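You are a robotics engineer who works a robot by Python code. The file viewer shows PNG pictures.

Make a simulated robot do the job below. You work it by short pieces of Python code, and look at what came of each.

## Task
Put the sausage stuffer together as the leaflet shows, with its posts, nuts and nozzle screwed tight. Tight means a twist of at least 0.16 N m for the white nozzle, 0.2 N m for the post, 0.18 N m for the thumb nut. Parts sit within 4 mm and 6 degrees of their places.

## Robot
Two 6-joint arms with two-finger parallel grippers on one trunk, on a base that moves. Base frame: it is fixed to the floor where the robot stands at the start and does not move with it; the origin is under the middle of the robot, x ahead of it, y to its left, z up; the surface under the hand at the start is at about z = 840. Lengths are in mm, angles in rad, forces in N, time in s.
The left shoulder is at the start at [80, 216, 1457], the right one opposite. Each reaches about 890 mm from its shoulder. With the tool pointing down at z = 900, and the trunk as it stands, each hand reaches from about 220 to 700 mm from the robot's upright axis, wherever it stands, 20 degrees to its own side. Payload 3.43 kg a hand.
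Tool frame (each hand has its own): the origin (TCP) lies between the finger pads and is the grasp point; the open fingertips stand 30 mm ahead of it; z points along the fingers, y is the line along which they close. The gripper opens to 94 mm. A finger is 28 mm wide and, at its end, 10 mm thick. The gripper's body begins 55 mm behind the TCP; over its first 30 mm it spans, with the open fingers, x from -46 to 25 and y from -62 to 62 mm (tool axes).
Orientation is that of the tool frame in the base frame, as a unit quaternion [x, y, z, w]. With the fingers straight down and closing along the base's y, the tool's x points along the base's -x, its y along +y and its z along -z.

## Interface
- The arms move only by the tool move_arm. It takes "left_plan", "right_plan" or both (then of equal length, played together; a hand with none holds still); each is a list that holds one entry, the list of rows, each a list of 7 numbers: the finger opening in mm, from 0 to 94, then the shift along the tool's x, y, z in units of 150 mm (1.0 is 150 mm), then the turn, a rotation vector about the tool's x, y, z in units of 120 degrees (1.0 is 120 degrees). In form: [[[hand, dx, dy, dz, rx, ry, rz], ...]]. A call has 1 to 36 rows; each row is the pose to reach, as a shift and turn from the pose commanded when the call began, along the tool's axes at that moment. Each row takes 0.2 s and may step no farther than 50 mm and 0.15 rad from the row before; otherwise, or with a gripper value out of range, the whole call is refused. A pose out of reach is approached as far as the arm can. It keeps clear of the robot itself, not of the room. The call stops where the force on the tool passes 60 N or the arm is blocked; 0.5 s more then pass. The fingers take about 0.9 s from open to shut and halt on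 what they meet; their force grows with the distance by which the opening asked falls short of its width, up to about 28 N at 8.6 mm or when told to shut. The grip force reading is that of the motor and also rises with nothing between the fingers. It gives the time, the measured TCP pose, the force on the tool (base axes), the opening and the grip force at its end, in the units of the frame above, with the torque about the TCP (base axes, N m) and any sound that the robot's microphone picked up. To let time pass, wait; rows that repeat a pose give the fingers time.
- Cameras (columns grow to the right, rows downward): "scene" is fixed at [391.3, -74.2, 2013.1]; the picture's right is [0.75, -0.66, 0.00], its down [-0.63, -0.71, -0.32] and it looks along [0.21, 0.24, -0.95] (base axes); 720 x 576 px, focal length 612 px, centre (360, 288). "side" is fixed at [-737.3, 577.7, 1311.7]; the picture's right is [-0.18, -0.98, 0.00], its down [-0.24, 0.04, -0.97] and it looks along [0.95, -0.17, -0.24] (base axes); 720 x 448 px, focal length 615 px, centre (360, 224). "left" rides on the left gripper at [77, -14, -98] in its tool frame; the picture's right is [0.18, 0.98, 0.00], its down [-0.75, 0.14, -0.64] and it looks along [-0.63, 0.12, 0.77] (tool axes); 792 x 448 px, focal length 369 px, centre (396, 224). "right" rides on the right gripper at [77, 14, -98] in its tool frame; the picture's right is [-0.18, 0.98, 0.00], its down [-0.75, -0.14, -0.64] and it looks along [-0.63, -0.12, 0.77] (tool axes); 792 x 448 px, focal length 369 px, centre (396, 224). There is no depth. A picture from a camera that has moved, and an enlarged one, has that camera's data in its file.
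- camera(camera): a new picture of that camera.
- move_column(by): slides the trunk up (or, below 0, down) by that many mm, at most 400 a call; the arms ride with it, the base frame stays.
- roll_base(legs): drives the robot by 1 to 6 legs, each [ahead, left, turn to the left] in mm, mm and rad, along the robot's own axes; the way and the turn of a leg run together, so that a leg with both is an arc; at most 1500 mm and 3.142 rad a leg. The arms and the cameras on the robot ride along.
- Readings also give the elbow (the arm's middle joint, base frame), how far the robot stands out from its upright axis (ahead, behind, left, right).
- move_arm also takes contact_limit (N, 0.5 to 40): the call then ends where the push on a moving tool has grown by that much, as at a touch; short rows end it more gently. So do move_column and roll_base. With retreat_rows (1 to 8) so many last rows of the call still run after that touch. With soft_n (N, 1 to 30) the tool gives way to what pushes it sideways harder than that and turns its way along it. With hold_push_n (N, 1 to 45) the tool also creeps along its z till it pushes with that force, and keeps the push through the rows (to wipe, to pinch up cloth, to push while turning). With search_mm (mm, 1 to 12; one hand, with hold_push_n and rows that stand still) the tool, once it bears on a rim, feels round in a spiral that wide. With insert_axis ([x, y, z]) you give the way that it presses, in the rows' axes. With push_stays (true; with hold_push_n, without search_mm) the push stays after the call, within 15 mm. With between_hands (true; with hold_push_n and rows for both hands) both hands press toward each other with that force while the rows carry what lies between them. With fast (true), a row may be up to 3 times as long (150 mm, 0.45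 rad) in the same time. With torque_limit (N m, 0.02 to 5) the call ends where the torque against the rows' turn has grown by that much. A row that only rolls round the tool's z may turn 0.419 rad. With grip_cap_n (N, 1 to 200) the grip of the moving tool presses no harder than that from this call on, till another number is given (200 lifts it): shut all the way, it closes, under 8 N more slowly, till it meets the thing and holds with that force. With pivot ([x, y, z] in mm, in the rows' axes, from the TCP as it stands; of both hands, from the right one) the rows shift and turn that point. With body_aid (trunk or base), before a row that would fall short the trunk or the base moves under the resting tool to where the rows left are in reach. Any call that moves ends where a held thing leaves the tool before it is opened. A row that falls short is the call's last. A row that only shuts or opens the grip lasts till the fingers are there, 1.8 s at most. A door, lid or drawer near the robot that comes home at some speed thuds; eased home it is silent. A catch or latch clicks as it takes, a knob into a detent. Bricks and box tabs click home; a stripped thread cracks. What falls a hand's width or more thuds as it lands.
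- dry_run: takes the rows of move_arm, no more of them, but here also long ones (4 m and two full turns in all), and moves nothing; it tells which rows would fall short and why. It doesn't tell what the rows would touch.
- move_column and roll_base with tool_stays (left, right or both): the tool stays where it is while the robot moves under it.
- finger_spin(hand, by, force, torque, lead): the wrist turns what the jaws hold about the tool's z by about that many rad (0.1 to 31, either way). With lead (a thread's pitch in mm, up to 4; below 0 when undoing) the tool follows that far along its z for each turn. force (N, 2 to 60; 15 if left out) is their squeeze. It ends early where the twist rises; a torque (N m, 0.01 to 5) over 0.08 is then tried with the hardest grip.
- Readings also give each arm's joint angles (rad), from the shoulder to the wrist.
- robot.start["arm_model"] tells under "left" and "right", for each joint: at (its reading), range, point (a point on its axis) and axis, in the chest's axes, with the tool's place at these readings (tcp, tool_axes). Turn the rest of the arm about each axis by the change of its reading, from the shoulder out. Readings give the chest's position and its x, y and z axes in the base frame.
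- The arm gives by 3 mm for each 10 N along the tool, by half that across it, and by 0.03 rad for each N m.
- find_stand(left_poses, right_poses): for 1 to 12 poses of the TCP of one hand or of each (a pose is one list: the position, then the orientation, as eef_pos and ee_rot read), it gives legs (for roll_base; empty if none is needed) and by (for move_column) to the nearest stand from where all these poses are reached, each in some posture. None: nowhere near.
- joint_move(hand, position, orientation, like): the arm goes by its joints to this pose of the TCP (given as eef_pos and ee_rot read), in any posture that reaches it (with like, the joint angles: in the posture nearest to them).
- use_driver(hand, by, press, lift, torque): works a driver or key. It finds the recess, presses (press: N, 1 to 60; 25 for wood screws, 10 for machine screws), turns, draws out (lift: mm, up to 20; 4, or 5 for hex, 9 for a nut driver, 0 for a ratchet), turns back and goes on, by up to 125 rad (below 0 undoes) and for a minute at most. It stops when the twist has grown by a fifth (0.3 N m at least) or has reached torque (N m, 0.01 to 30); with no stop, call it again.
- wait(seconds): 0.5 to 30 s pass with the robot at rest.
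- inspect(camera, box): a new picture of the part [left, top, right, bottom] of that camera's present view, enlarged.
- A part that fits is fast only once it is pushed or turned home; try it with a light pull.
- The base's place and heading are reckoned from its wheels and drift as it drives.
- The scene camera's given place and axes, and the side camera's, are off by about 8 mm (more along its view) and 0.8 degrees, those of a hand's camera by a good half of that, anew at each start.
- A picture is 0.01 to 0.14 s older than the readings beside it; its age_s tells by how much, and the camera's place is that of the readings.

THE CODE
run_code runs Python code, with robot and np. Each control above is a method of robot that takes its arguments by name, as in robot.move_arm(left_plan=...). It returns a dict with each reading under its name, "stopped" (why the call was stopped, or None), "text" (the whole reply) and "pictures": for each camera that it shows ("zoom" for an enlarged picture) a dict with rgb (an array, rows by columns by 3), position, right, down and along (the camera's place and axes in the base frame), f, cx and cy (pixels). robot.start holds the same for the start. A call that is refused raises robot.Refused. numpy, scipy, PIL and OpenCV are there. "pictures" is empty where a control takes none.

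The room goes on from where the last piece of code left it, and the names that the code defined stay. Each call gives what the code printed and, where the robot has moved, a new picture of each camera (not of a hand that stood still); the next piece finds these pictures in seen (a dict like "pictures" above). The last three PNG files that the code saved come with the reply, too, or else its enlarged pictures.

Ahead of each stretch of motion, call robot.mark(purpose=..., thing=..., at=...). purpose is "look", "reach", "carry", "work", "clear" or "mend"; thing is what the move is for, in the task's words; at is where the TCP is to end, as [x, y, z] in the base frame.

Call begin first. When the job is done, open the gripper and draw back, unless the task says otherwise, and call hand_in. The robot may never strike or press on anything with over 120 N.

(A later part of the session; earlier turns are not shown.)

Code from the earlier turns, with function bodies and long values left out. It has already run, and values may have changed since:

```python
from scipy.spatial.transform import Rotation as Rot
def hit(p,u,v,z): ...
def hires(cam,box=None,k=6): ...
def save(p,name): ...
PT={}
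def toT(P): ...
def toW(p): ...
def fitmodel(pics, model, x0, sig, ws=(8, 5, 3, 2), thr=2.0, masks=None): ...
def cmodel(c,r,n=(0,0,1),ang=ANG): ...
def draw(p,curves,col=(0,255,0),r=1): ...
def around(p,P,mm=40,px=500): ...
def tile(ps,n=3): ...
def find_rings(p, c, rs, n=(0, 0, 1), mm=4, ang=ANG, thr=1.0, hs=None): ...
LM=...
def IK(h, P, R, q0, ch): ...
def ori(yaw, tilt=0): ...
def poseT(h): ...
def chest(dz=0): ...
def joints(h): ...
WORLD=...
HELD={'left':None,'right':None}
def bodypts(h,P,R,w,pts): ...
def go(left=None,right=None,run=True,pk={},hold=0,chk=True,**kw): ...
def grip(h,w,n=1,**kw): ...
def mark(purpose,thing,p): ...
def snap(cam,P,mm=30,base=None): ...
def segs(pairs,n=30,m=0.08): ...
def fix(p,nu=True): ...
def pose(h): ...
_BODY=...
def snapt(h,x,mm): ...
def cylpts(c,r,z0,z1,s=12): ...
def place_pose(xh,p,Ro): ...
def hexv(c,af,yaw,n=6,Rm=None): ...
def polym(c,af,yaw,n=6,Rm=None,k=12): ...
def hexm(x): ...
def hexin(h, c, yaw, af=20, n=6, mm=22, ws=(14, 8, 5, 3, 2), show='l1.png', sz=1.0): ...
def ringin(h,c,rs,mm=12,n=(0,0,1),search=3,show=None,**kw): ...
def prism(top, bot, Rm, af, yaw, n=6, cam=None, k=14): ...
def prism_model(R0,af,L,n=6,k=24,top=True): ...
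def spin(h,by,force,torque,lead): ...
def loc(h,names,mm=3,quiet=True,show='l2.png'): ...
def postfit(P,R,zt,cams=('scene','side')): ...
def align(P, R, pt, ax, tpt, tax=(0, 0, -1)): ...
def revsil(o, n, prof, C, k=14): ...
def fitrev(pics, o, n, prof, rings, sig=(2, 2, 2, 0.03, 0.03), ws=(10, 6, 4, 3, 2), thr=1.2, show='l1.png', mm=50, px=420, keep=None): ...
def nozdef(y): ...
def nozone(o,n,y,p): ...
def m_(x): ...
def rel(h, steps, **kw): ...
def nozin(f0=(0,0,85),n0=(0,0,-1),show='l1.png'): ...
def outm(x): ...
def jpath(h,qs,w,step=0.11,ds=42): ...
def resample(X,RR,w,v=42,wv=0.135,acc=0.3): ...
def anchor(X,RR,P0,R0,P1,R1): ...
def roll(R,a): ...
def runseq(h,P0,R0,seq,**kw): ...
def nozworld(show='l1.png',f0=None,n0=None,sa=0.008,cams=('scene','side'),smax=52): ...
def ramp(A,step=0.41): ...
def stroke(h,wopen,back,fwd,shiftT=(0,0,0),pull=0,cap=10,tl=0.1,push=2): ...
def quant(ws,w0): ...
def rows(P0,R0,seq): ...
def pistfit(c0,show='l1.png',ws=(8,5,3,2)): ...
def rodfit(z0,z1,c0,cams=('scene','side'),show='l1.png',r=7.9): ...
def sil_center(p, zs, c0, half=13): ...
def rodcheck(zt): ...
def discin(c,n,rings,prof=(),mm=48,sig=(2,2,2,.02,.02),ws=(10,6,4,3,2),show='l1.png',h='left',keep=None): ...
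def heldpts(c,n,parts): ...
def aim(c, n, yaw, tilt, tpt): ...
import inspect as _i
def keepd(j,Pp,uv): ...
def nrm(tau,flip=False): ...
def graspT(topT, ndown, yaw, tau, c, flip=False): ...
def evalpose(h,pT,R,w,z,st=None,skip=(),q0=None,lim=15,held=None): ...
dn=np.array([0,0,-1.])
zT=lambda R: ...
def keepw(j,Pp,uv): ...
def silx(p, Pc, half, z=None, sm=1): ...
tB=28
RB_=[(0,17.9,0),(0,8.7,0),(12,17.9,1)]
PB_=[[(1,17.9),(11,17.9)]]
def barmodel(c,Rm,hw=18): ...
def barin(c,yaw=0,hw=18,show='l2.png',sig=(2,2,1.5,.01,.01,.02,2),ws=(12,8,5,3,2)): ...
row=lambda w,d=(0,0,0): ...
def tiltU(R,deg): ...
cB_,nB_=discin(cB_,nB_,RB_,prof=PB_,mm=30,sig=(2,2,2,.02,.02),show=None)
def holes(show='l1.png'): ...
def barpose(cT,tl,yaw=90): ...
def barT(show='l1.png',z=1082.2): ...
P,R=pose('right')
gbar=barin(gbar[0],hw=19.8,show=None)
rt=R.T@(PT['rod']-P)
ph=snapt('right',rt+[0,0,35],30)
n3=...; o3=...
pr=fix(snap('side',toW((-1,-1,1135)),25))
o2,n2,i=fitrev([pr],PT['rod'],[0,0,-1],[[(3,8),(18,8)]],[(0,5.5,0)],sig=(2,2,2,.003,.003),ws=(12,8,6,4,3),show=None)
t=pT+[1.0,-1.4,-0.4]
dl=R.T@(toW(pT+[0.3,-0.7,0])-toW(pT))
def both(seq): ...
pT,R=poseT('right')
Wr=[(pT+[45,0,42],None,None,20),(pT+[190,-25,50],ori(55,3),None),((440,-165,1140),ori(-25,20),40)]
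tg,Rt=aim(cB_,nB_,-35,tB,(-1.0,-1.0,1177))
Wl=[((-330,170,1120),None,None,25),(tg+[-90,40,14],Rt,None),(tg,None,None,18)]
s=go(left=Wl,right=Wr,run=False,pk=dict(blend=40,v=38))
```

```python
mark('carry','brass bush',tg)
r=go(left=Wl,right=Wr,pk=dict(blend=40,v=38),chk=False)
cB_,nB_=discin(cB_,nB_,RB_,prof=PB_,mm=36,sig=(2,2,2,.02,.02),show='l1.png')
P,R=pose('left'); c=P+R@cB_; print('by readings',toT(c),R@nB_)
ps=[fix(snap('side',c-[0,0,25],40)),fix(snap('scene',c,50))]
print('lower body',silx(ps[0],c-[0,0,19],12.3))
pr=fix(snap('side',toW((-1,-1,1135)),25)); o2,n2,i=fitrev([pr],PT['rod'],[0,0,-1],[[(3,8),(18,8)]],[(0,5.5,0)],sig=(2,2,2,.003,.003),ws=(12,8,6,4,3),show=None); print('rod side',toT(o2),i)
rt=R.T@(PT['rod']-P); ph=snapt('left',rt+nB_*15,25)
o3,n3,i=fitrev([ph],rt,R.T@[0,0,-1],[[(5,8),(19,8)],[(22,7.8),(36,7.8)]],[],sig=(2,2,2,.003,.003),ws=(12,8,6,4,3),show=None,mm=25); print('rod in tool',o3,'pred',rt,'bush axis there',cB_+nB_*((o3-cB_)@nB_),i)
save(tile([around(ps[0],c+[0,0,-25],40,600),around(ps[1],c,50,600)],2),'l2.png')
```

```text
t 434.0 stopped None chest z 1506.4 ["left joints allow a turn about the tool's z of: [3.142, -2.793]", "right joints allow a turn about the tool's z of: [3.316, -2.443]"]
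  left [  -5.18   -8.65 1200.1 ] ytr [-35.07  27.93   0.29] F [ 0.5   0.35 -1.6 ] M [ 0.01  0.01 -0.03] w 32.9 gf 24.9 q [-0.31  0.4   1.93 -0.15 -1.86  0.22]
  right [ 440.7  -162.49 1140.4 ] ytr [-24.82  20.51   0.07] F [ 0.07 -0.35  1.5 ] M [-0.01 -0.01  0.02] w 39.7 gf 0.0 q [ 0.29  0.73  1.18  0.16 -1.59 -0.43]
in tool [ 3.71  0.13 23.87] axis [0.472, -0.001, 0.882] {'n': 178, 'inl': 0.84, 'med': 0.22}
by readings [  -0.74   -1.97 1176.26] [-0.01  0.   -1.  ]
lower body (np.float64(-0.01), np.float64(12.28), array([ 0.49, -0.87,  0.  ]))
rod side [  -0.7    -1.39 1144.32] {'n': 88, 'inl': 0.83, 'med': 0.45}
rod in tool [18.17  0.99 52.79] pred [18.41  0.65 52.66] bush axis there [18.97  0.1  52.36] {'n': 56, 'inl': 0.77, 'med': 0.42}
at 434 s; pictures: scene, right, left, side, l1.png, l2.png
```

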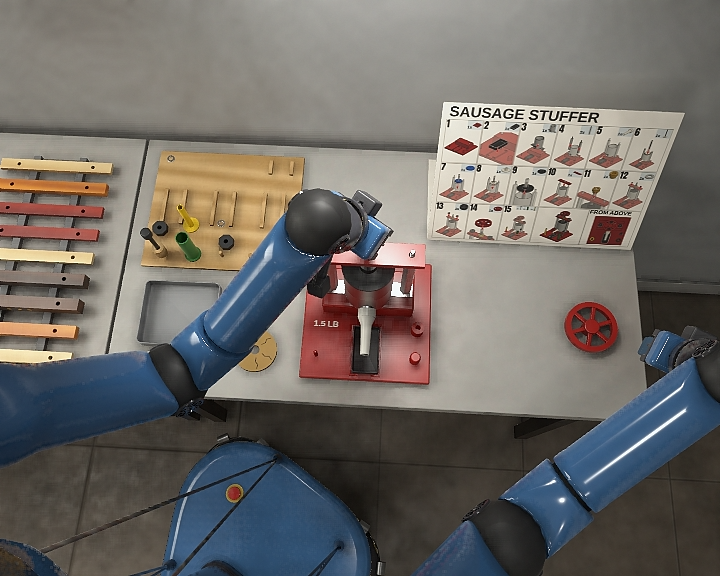

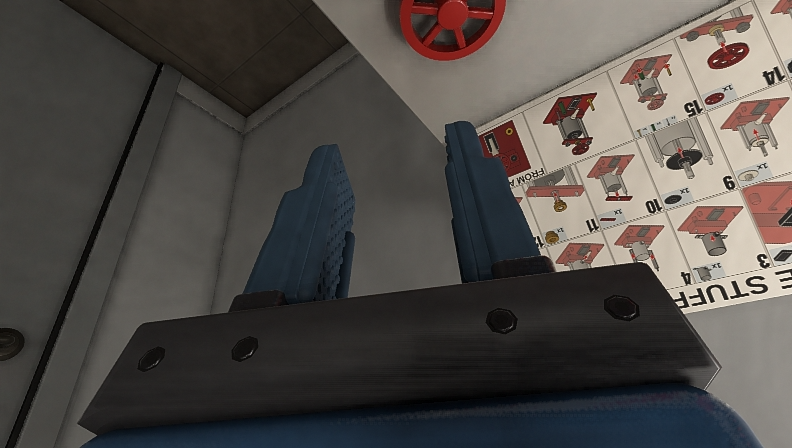

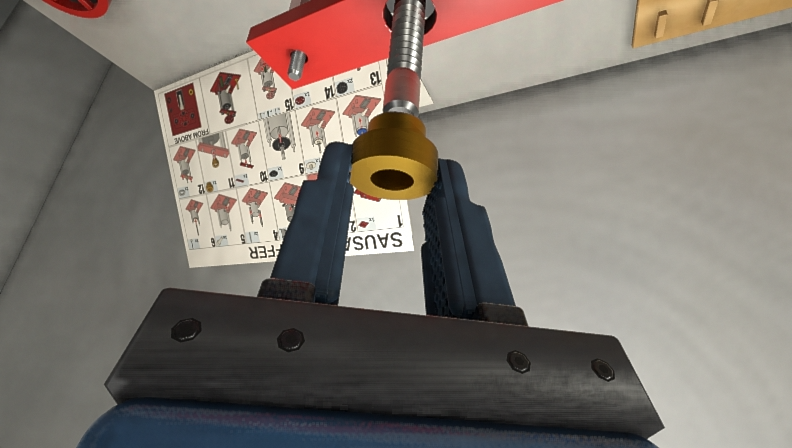

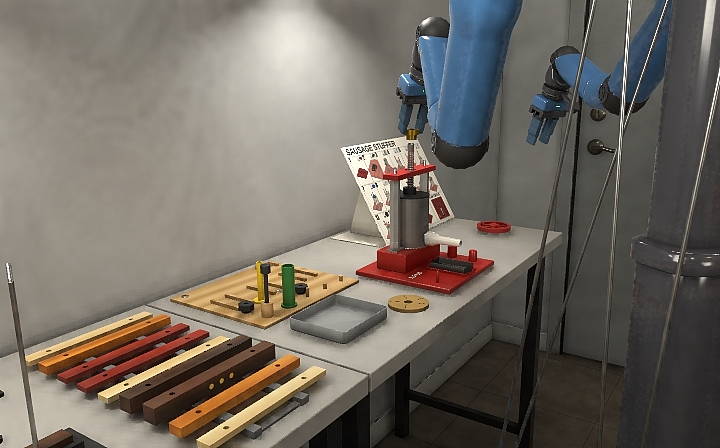

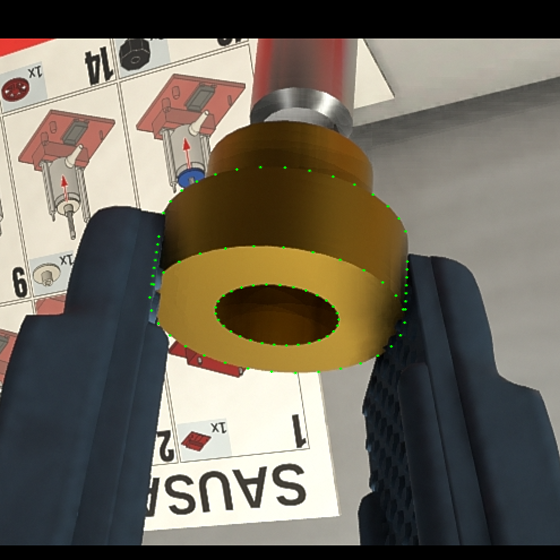

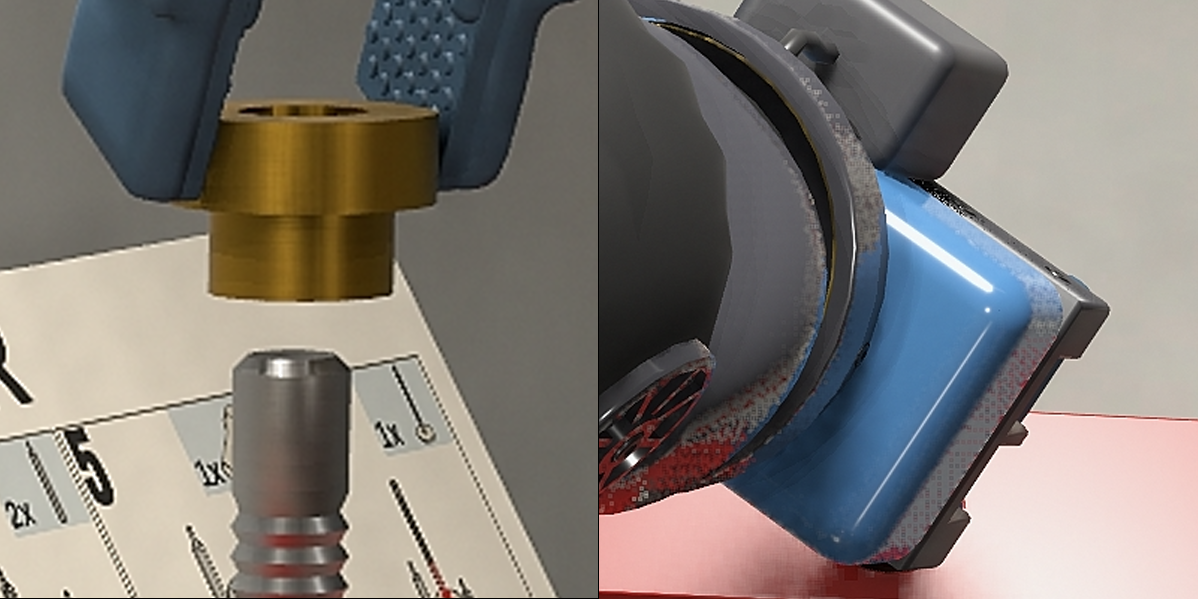

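```python
pT,R=poseT('left'); d=np.array([-0.55,0.8,0]); t=pT+d+[0,0.3,-84]
mark('carry','brass bush',t)
r=go(left=[(pT+d+[0,0,-5],None,None,4),(t+[0,0,18],None,None,6),(t,None,None,3)],chk=False,contact_limit=6)
P,R=pose('left'); c=P+R@cB_; print(toT(c))
p=fix(snap('side',toW((0,0,1095)),50)); save(around(p,toW((0,0,1095)),50,700),'l1.png')
```

```text
t 438.2 stopped None chest z 1506.4 ["left joints allow a turn about the tool's z of: [3.142, -2.618]"]
  left [  -5.14   -5.54 1117.  ] ytr [-34.98  28.28   0.12] F [-0.63  1.07  2.8 ] M [-0.03 -0.06 -0.01] w 32.9 gf 24.6 q [-0.31  0.29  1.81 -0.14 -1.62  0.25]
[  -0.32    0.59 1094.11]
at 438 s; pictures: scene, left, side, l1.png
```

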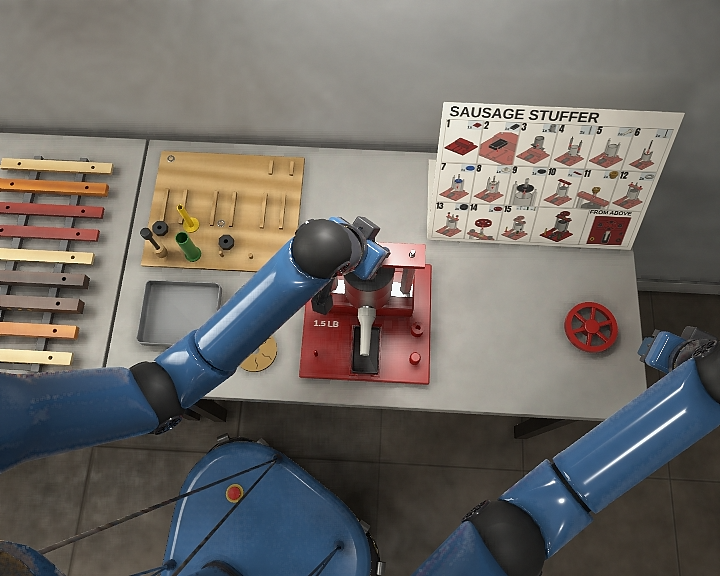

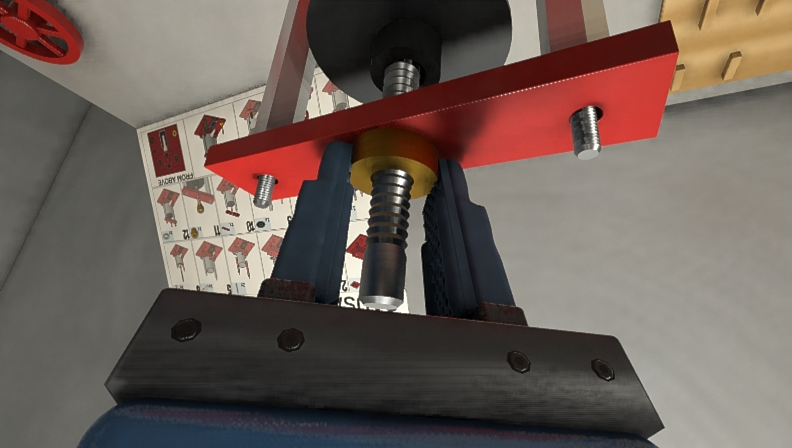

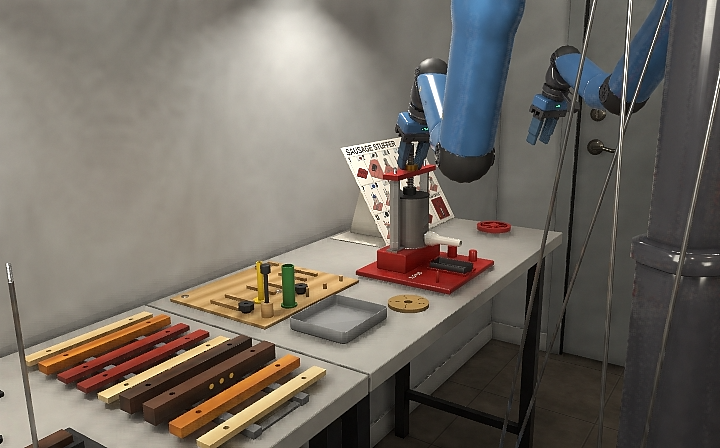

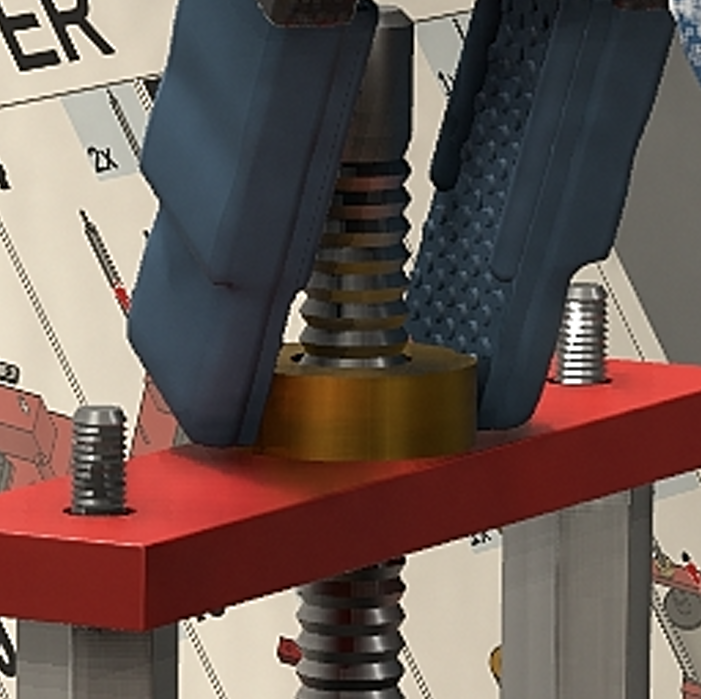

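```python
WORLD['bush']=('c',-1,-.6,18,1082,1094)
S1=(-266,-541,34); S2=(-204,-619,20)
def scan(h,p,R,st=None,zs=range(1508,1180,-20),w=28):
    out=[]
    for z in zs:
        e=evalpose(h,np.array(p,float),R,w,z,st=st,lim=-99)
        if e[0]<1 and e[1]>0: out.append((z,float(e[1]),float(e[2][2])))
    return out
print('w1',scan('left',(-445.4,292.5,875),ori(4)))
print('w1 +40',scan('left',(-445.4,292.5,915),ori(4)))
print('w2',scan('left',(-316.4,145,875),ori(0)))
print('studR',scan('left',(70,0,1135),ori(-53)))
print('S2 studL',scan('left',(-70,0,1140),ori(-33),S2))
print('S2 studR',scan('left',(70,0,1140),ori(-44),S2))
print('S2 studR low',scan('left',(70,0,1110),ori(-44),S2))
print('S2 w2',scan('left',(-316.4,145,875),ori(0),S2))
print('S2 nut1',scan('left',(-437.6,121.3,880),ori(0),S2))
print('S2 nut2',scan('left',(-297,98,880),ori(0),S2))
for n_ in('w1','w2','nut1','nut2'): print(n_,toT(PT[n_]),LM[n_])
```

```text
w1 [(1288, 0.21, 0.46), (1268, 0.33, 0.58), (1248, 0.34, 0.66), (1228, 0.28, 0.72), (1208, 0.22, 0.76), (1188, 0.17, 0.8)]
w1 +40 [(1328, 0.21, 0.46), (1308, 0.33, 0.58), (1288, 0.34, 0.66), (1268, 0.28, 0.72), (1248, 0.22, 0.76), (1228, 0.17, 0.8), (1208, 0.13, 0.83), (1188, 0.09, 0.86)]
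w2 [(1508, 0.49, 0.74), (1488, 0.62, 0.87), (1468, 0.57, 0.97), (1448, 0.5, 1.06), (1428, 0.43, 1.14), (1408, 0.36, 1.21), (1388, 0.3, 1.28), (1368, 0.24, 1.33), (1348, 0.18, 1.39), (1328, 0.12, 1.44), (1308, 0.07, 1.48), (1288, 0.01, 1.52)]
studR [(1508, 0.1, 1.16), (1488, 0.05, 1.19)]
S2 studL [(1508, 0.02, 1.3)]
S2 studR [(1508, 0.35, 0.61), (1488, 0.29, 0.68), (1468, 0.24, 0.73), (1448, 0.19, 0.77), (1428, 0.14, 0.8), (1408, 0.1, 0.82), (1388, 0.06, 0.83), (1368, 0.02, 0.84)]
S2 studR low [(1508, 0.22, 0.47), (1488, 0.33, 0.58), (1468, 0.32, 0.65), (1448, 0.26, 0.7), (1428, 0.21, 0.75), (1408, 0.16, 0.78), (1388, 0.12, 0.81), (1368, 0.08, 0.83), (1348, 0.04, 0.84)]
S2 w2 [(1368, 0.1, 0.35), (1348, 0.31, 0.56), (1328, 0.42, 0.67), (1308, 0.39, 0.76), (1288, 0.32, 0.83), (1268, 0.26, 0.88), (1248, 0.2, 0.93), (1228, 0.15, 0.97), (1208, 0.1, 1.01), (1188, 0.06, 1.03)]
S2 nut1 [(1408, 0.26, 0.51), (1388, 0.41, 0.66), (1368, 0.47, 0.77), (1348, 0.4, 0.85), (1328, 0.33, 0.92), (1308, 0.27, 0.98), (1288, 0.21, 1.03), (1268, 0.16, 1.08), (1248, 0.11, 1.11), (1228, 0.06, 1.15), (1208, 0.01, 1.18)]
S2 nut2 [(1448, 0.2, 0.45), (1428, 0.39, 0.64), (1408, 0.51, 0.76), (1388, 0.46, 0.86), (1368, 0.39, 0.94), (1348, 0.33, 1.01), (1328, 0.27, 1.07), (1308, 0.21, 1.12), (1288, 0.15, 1.16), (1268, 0.1, 1.2), (1248, 0.05, 1.24)]
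w1 [-445.25  293.21  846.91] [8, 4.3]
w2 [-316.29  145.47  846.95] [8, 4.3]
nut1 [-437.47  121.82  863.75] [4.4]
nut2 [-296.95   98.46  863.77] [4.4]
at 438 s; pictures: none, as the robot has not moved
```

```python
pa=fix(snap('scene',PT['w2'],40)); pb_=fix(snap('side',PT['w2'],40))
def boxm(b): 
    u0,u1,v0,v1,z0,z1=b; f=lambda *a: toW(a)
    return segs([(f(u0,v0,z1),f(u0,v1,z1)),(f(u1,v0,z1),f(u1,v1,z1)),(f(u0,v0,z1),f(u1,v0,z1)),(f(u0,v0,z0),f(u1,v0,z0)),(f(u0,v0,z0),f(u0,v1,z0))],20,0.02)
M=[boxm(WORLD[k][1:])[0] for k in('rail2','rail3')]+[cmodel(PT['w2'],8)[0][::4]]
save(tile([draw(around(p,PT['w2']+toW((0,10,0))-toW((0,0,0)),40,640),M,r=.8) for p in(pa,pb_)],2),'l1.png')
save(tile([around(p,PT['w2']+toW((0,10,0))-toW((0,0,0)),40,640) for p in(pa,pb_)],2),'l2.png')
```

```text
at 438 s; pictures: l1.png, l2.png
```

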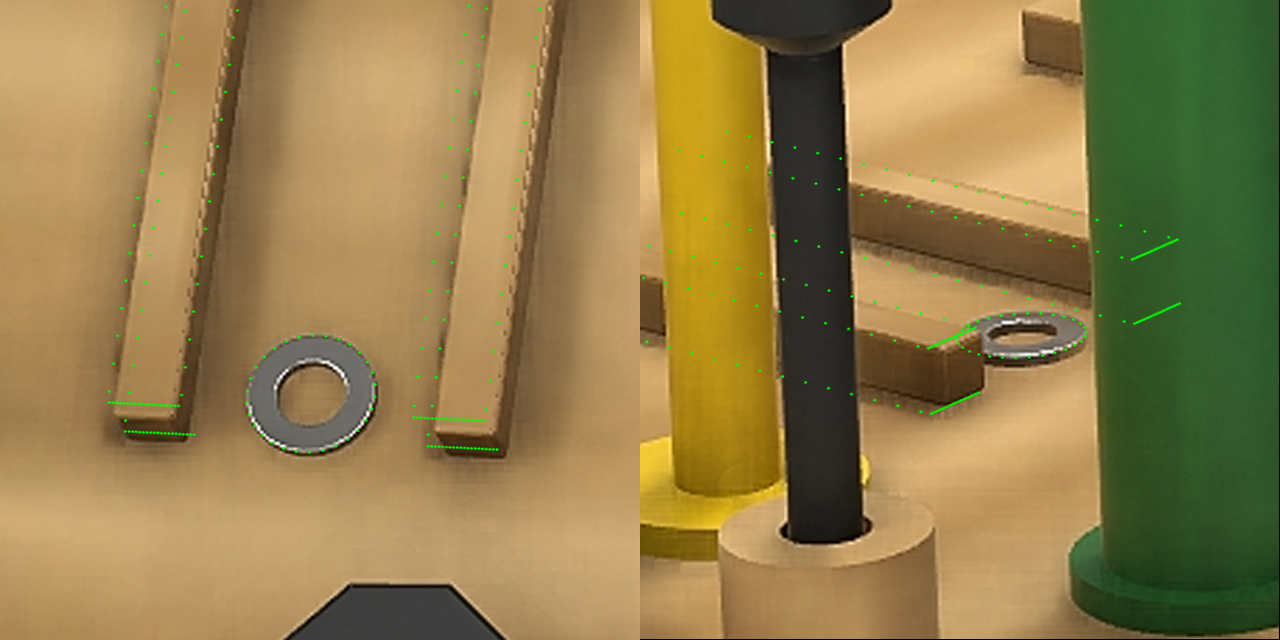

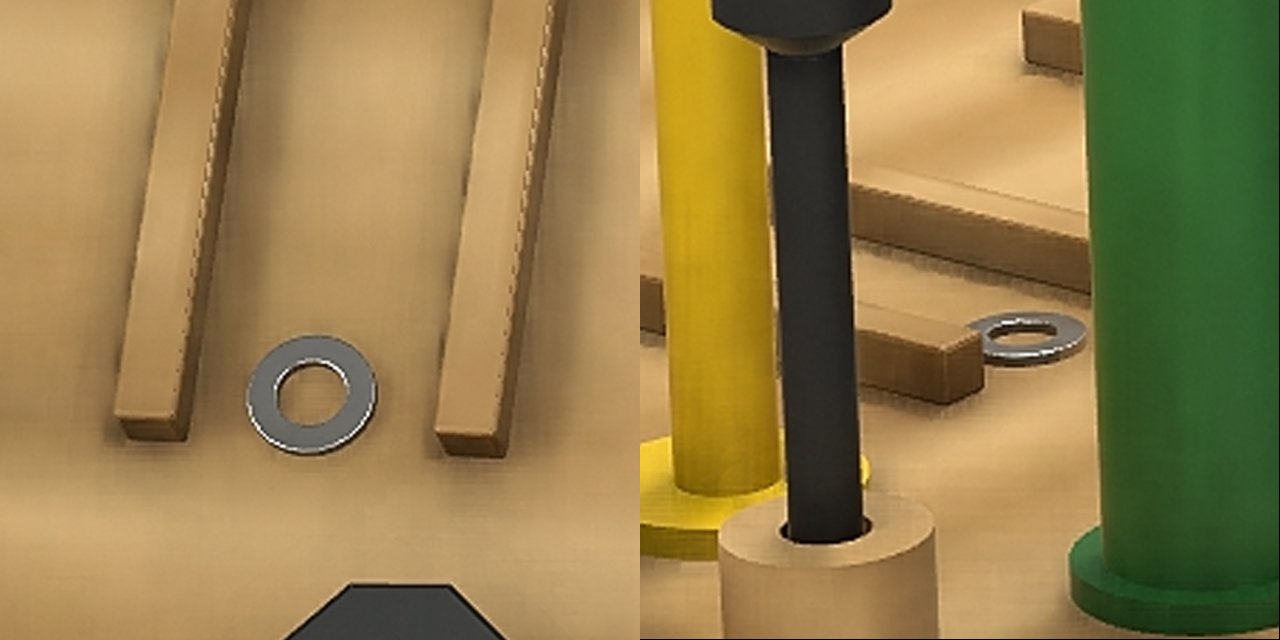

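```python
def railfit(pics,u,v,show=None):
    def mod(x):
        M=[]
        for uc in (u-20+x[0]-x[3],u+20+x[0]+x[3]):
            u0,u1,v0,v1,z1=uc-4,uc+4,v+x[1],v+60,852+x[2]; f=lambda *a: toW(a)
            M.append(segs([(f(u0,v0,z1),f(u0,v1,z1)),(f(u1,v0,z1),f(u1,v1,z1)),(f(u0,v0,z1),f(u1,v0,z1))],20,0.05))
        return np.vstack([m[0] for m in M]),np.vstack([m[1] for m in M])
    x,i=fitmodel(pics,mod,np.zeros(4),(2,2,.5,.5),(8,5,3,2),.8); print('rails centre',u+x[0],'end',v+x[1],'top',852+x[2],'half gap',16+x[3],i)
    if show: save(tile([draw(p,[mod(x)[0]],r=.8) for p in pics],2),show)
    return x
railfit([pa],-315.3,139.5)
WORLD['rail2']=('b',-339.3,-331.3,139,218,845,852); WORLD['rail3']=('b',-299.3,-291.3,139,218,845,852)
for yaw in(90,-90): print(yaw,evalpose('left',np.array([-315.5,145.5,875]),ori(yaw),26,1506.4,lim=40))
pT,R=poseT('left')
mark('clear','brass bush',pT)
r=grip('left',46); HELD['left']=None
pT,R=poseT('left'); preWs=np.array([-315.6,145.5,900])
Wp=[(pT-zT(R)*25+[0,0,22],None,None,18),(pT-zT(R)*75+[-10,0,22],None,None),((-190,40,1120),ori(-60,14),36),(preWs+[12,-8,90],ori(-90),27),(preWs,None,None,25)]
s=go(left=Wp,run=False,pk=dict(blend=35))
save(np.zeros((8,8,3),np.uint8),'l1.png')
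```

```text
rails centre -315.07908089202317 end 138.8953922858007 top 851.9312191848943 half gap 16.060516378598358 {'n': 120, 'inl': 0.93, 'med': 0.31}
90 (np.float64(0.0), np.float64(0.49), array([ 0.43,  0.52,  0.74,  0.  , -1.26,  1.74]), {'table': 6.7, 'board': 0.0, 'grn': 20.4, 'yel': 11.3, 'yelf': 31.7, 'nut2': 6.7, 'rail2': 1.8, 'rail3': 2.2})
-90 (np.float64(0.0), np.float64(0.49), array([ 0.43,  0.52,  0.74,  0.  , -1.26, -1.4 ]), {'table': 6.7, 'board': 0.0, 'grn': 20.4, 'yel': 32.0, 'yelf': 31.7, 'nut2': 6.7, 'rail2': 1.8, 'rail3': 2.2})
t 439.6 stopped None chest z 1506.4 ["left joints allow a turn about the tool's z of: [3.142, -2.618]"]
  left [  -4.78   -5.19 1116.6 ] ytr [-34.87  28.28   0.09] F [-0.7   0.71 -0.9 ] M [-0.02  0.01 -0.02] w 46.1 gf 0.0 q [-0.31  0.29  1.81 -0.14 -1.62  0.25]
left 19 rows; ikerr 0.0 margins [1.44 1.39 0.47 2.71 0.03 1.6 ] qend [ 0.43  0.48  0.9   0.   -1.38 -1.41] near {'rod': (14.4, 2), 'bar': (8.1, 0), 'bush': (5.0, 0), 'nut2': (9.6, 18)}
every row is in reach
at 440 s; pictures: scene, left, side, l1.png
```

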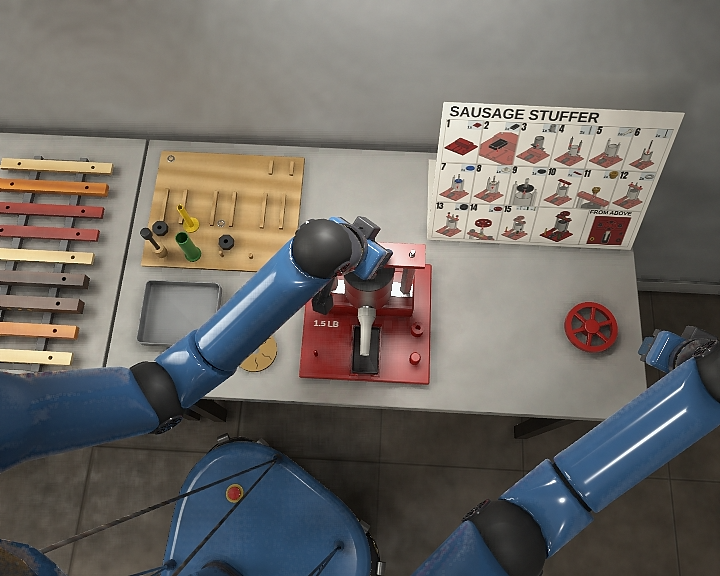

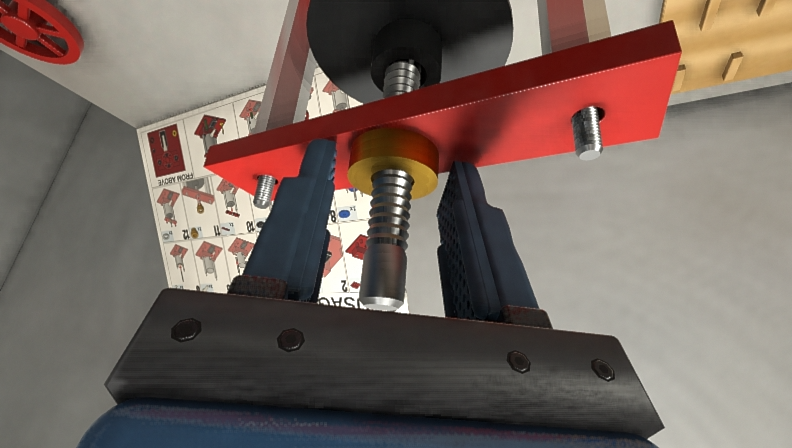

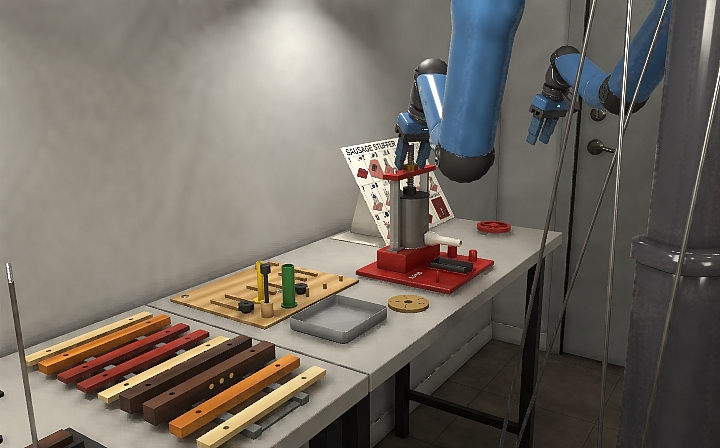

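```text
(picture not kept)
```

```python
preWs=np.array([-315.6,145.5,898])
Wp=[(pT-zT(R)*25+[0,0,22],None,None,18),(pT-zT(R)*72+[-10,0,16],ori(-35,30),None),((-190,45,1105),ori(-55,20),36),(preWs+[12,-8,90],ori(-90),27),(preWs,None,None,25)]
s=go(left=Wp,run=False,pk=dict(blend=35))
mark('reach','washer',preWs)
r=go(left=Wp,pk=dict(blend=35),chk=False)
P,R=pose('left'); c0=R.T@(PT['w2']-P); n0=R.T@dn; print(c0,n0)
RW_=[(0,8,0),(0,4.3,0)]
c1,n1=discin(c0,n0,RW_,mm=14,sig=(2,2,1.5,.003,.003),ws=(30,20,12,8,5,3,2),show='l1.png'); print(toT(P+R@c1))
Pl,Rl=loc('left',['w2','nut2','yel','grn'],show=None)
ph=fix(snap('left',toW((-315,165,850)),45)); x=railfit([ph],-315.1,139,show='l2.png')
```

```text
left 20 rows; ikerr 0.0 margins [1.44 1.33 0.47 2.67 0.15 1.6 ] qend [ 0.43  0.48  0.88  0.   -1.37 -1.41] near {'rod': (14.2, 3), 'bar': (7.7, 0), 'bush': (5.0, 0), 'nut2': (8.4, 19)}
every row is in reach
t 444.0 stopped None chest z 1506.4 ["left joints allow a turn about the tool's z of: [1.571, -4.363]"]
  left [-316.63  145.68  897.9 ] ytr [-90.09  -0.17  -0.19] F [ 0.14  0.14 -0.5 ] M [-0.04  0.02 -0.02] w 26.9 gf 0.1 q [ 0.43  0.48  0.89 -0.   -1.38 -1.41]
[-0.23  0.86 50.89] [-0.  0.  1.]
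in tool [-3.75  1.38 55.35] axis [-0.03, 0.03, 0.999] {'n': 120, 'inl': 0.45, 'med': 1.8}
[-312.78  145.98  842.47]
loc ['nut2', 'yel', 'grn'] err mm [-0.  -0.   0.1 -0.  -0.   0. ] -> [-317.27  144.56  897.84] [-90.11  -0.21  -0.23]
rails centre -303.14665026786076 end 138.7306021110816 top 833.0099925300176 half gap 18.78731218371189 {'n': 107, 'inl': 0.71, 'med': 0.45}
at 444 s; pictures: scene, left, side, l1.png, l2.png
```

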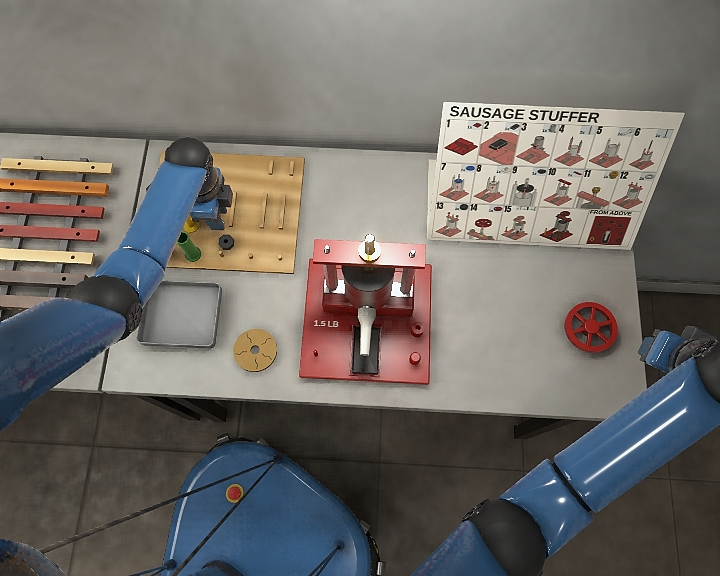

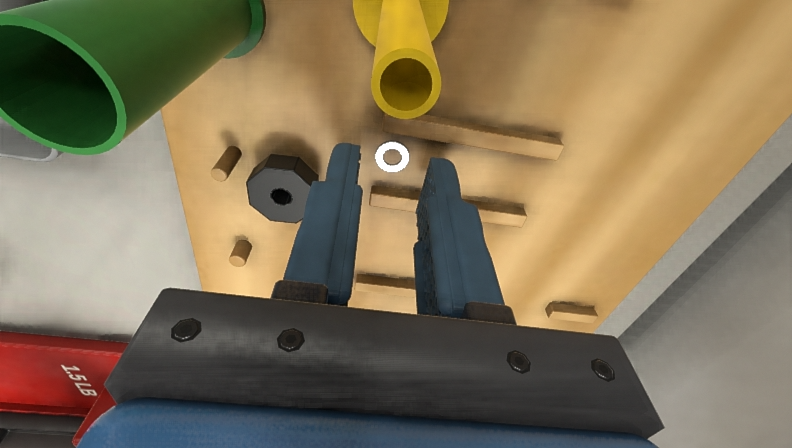

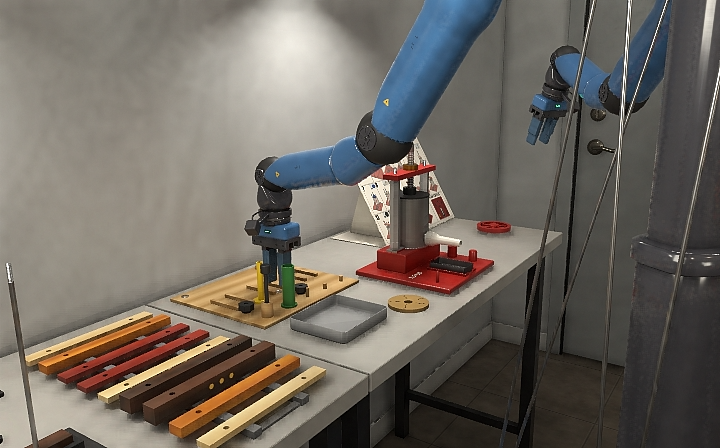

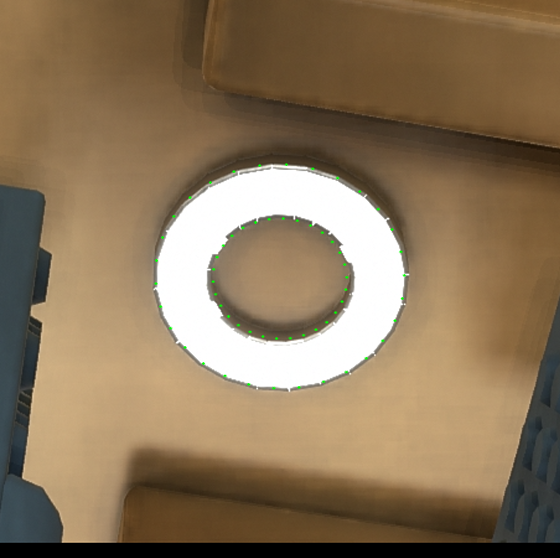

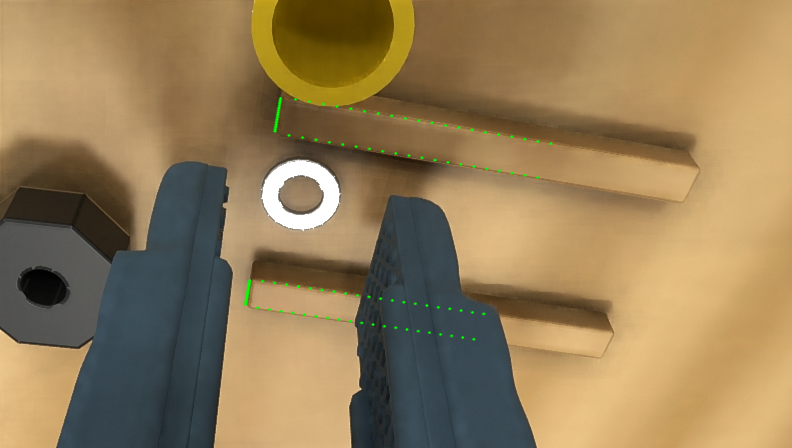

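```python
def wring(c,h='left',show='l1.png',rs=(7.9,4.45),search=3):
    p=snapt(h,c,12); uv,i,Pp=find_rings(p,np.array(c,float),list(rs),(0,0,1),search); x=hit(p,*uv,c[2]); print('washer in tool',x,i)
    if show: save(draw(around(p,x,13,420),[Pp[::3]],r=.7),show)
    return x
x=wring([-0.2,0.9,50.9]); print(toT(Pl+Rl@x))
pT,R=poseT('left'); d=np.array([-315.4,145.5,0])-toT(Pl)*[1,1,0]; t=pT+d+[0,0,-25]
mark('reach','washer',t)
r=go(left=[(pT+d+[0,0,-8],None,None,4),(pT+d+[0,0,-19.5],None,None,4),(t,None,None,1.0)],chk=False,contact_limit=2.5)
x=wring([0.9,0,28.1])
print(robot.wait(seconds=.5)['left_mean force'] if False else r['left_contact_force'])
```

```text
washer in tool [-1.24  0.94 50.9 ] {'n': 240, 'inl': 0.58, 'med': 0.79, 'q': 5.8, 'shift': array([-0.15,  0.91]), 'scale': -0.5, 'ppm': 13.0}
[-316.22  145.29  846.93]
t 446.1 stopped stopped in row 8 (left hand): the force on the tool changed by as much as was asked; the commanded pose now lies on the row's line, as far along as the tool got chest z 1506.4 ["left joints allow a turn about the tool's z of: [1.571, -4.363]", "stopped in row 8 (left hand): the force on the tool changed by as much as was asked; the commanded pose now lies on the row's line, as far along as the tool got"]
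  left [-316.13  145.61  877.8 ] ytr [-90.09  -0.17  -0.19] F [0.43 0.14 0.6 ] M [0.01 0.01 0.02] w 26.8 gf 0.0 q [ 0.43  0.52  0.75 -0.   -1.28 -1.41]
washer in tool [ 2.22 -0.16 28.1 ] {'n': 230, 'inl': 0.69, 'med': 0.54, 'q': 3.8, 'shift': array([ 0.07, -1.12]), 'scale': -1.3, 'ppm': 14.5}
[0.4, -0.2, 0.6]
at 446 s; pictures: scene, left, side, l1.png
```

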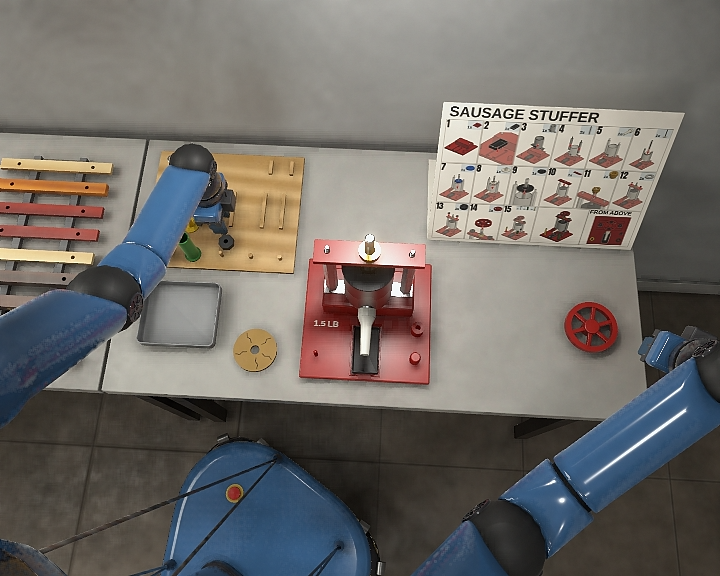

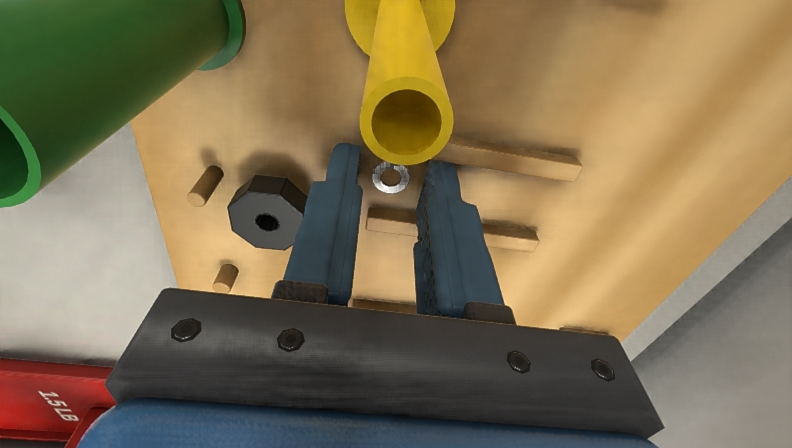

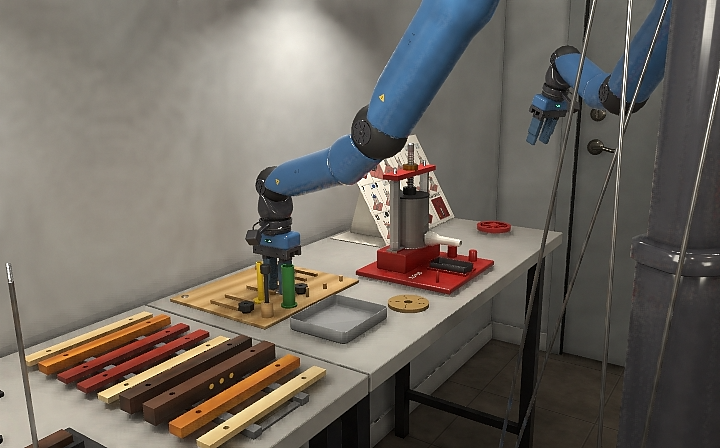

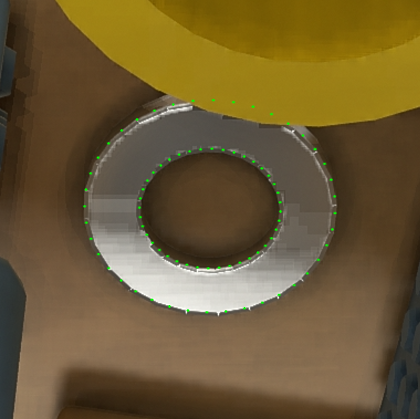

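```python
pT,R=poseT('left'); t=pT+[0.4,-0.1,-3.6]
r=go(left=[(t,None,None,0.9)],chk=False,contact_limit=5,hold=3)
print(r.get('left_mean force'))
x=wring([0.9,0,28.1])
p=fix(snap('side',toW((-316,140,855)),30)); save(around(p,toW((-316,140,855)),30,600),'l2.png')
```

```text
t 447.4 stopped stopped in row 4 (left hand): the force on the tool changed by as much as was asked; the commanded pose now lies on the row's line, as far along as the tool got chest z 1506.3 ["left joints allow a turn about the tool's z of: [1.571, -4.363]", "stopped in row 4 (left hand): the force on the tool changed by as much as was asked; the commanded pose now lies on the row's line, as far along as the tool got"]
  left [-316.06  145.68  877.8 ] ytr [-90.09  -0.17  -0.19] F [-0.92  0.22  1.1 ] M [ 0.01  0.01 -0.02] w 26.8 gf 0.0 q [ 0.43  0.52  0.75 -0.   -1.28 -1.41]
None
washer in tool [ 2.31 -0.2  28.1 ] {'n': 230, 'inl': 0.66, 'med': 0.59, 'q': 4.0, 'shift': array([ 0.05, -1.2 ]), 'scale': -1.3, 'ppm': 14.5}
at 447 s; pictures: scene, side, l1.png, l2.png
```

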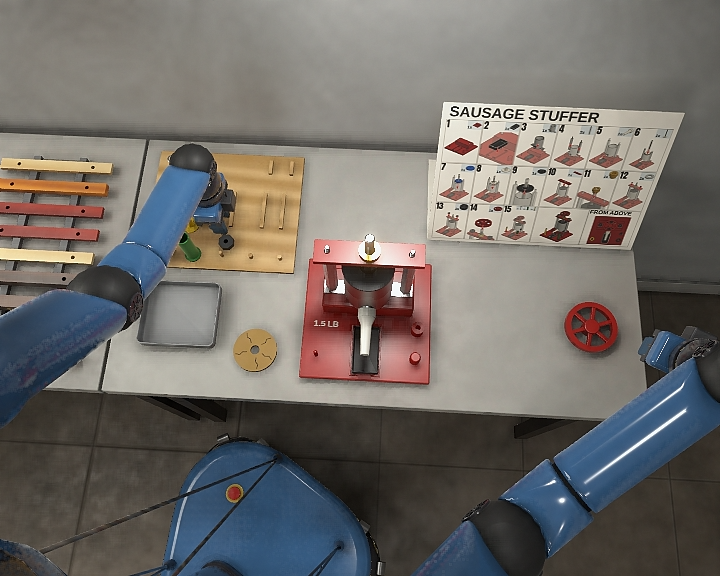

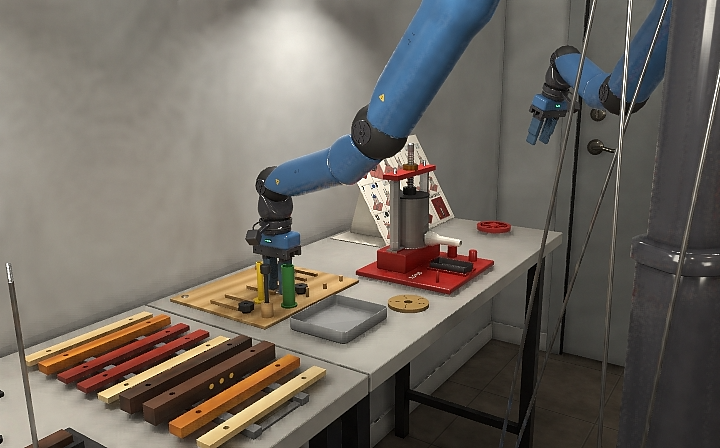

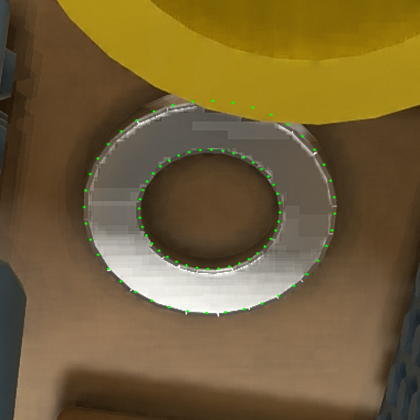

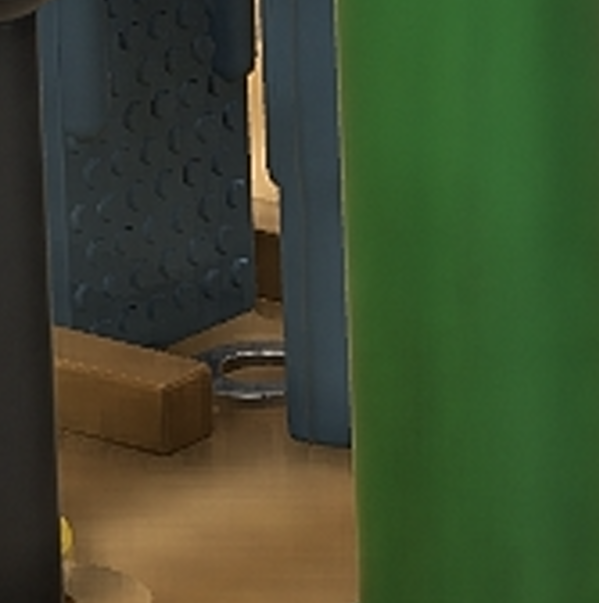

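```python
Pl,Rl=loc('left',['w2','nut2','yel','grn'],show=None)
p=fix(snap('side',toW((-316,140,852)),22))
def tipm(P,R,w,z=30):
    M=[]
    for s_ in(-1,1):
        f=lambda a,b: P+R@np.array([a,s_*b,z]); M.append(segs([(f(-14,w/2),f(14,w/2)),(f(14,w/2),f(14,w/2+10))],16,0)[0])
    return np.vstack(M)
a=draw(around(p,toW((-316,140,850)),22,700),[tipm(Pl,Rl,26.8),cmodel(PT['w2'],8)[0][::3]],r=1)
ph=snapt('left',[0,0,25],34); b=draw(around(ph,np.array([0,0,25.]),34,700),[tipm(np.zeros(3),np.eye(3),26.8)],r=1)
save(tile([a,b],2),'l1.png')
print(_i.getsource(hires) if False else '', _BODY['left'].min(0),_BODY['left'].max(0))
```

```text
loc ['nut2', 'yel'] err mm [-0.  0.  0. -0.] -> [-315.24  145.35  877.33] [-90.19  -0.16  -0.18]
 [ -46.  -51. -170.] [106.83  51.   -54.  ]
at 447 s; pictures: l1.png
```

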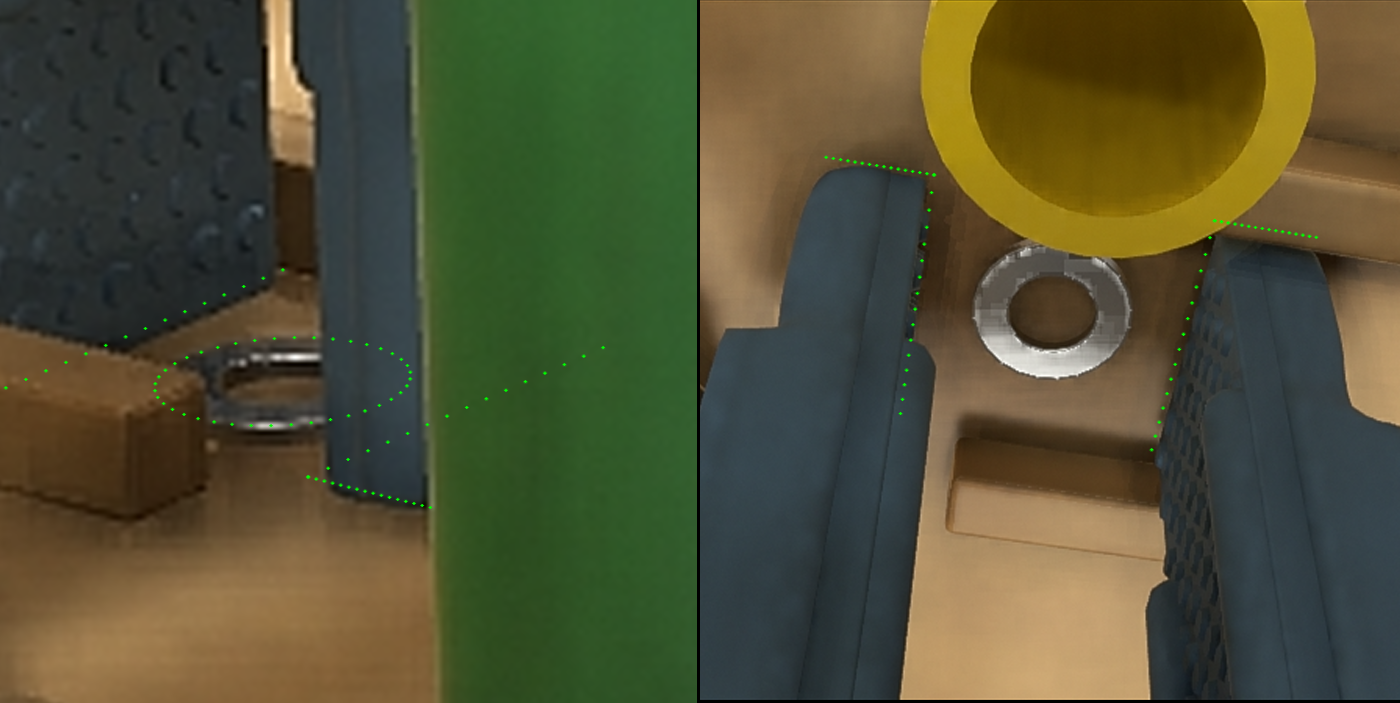

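```python
f=lambda *a: toW(a)
M=segs([(f(-299.1,139,845),f(-299.1,200,845)),(f(-299.1,139,852),f(-299.1,200,852)),(f(-339.1,139,845),f(-339.1,170,845)),(f(-339.1,139,845),f(-331.1,139,845)),(f(-339.1,139,852),f(-331.1,139,852)),(f(-339.1,139,852),f(-339.1,170,852))],24,0)[0]
q=around(p,toW((-316,143,850)),17,900)
q2=dict(q); q2['rgb']=(255*(q['rgb']/255.)**0.55).astype(np.uint8)
save(tile([draw(q2,[M],r=1),q2],2),'l1.png')
```

```text
at 447 s; pictures: l1.png
```

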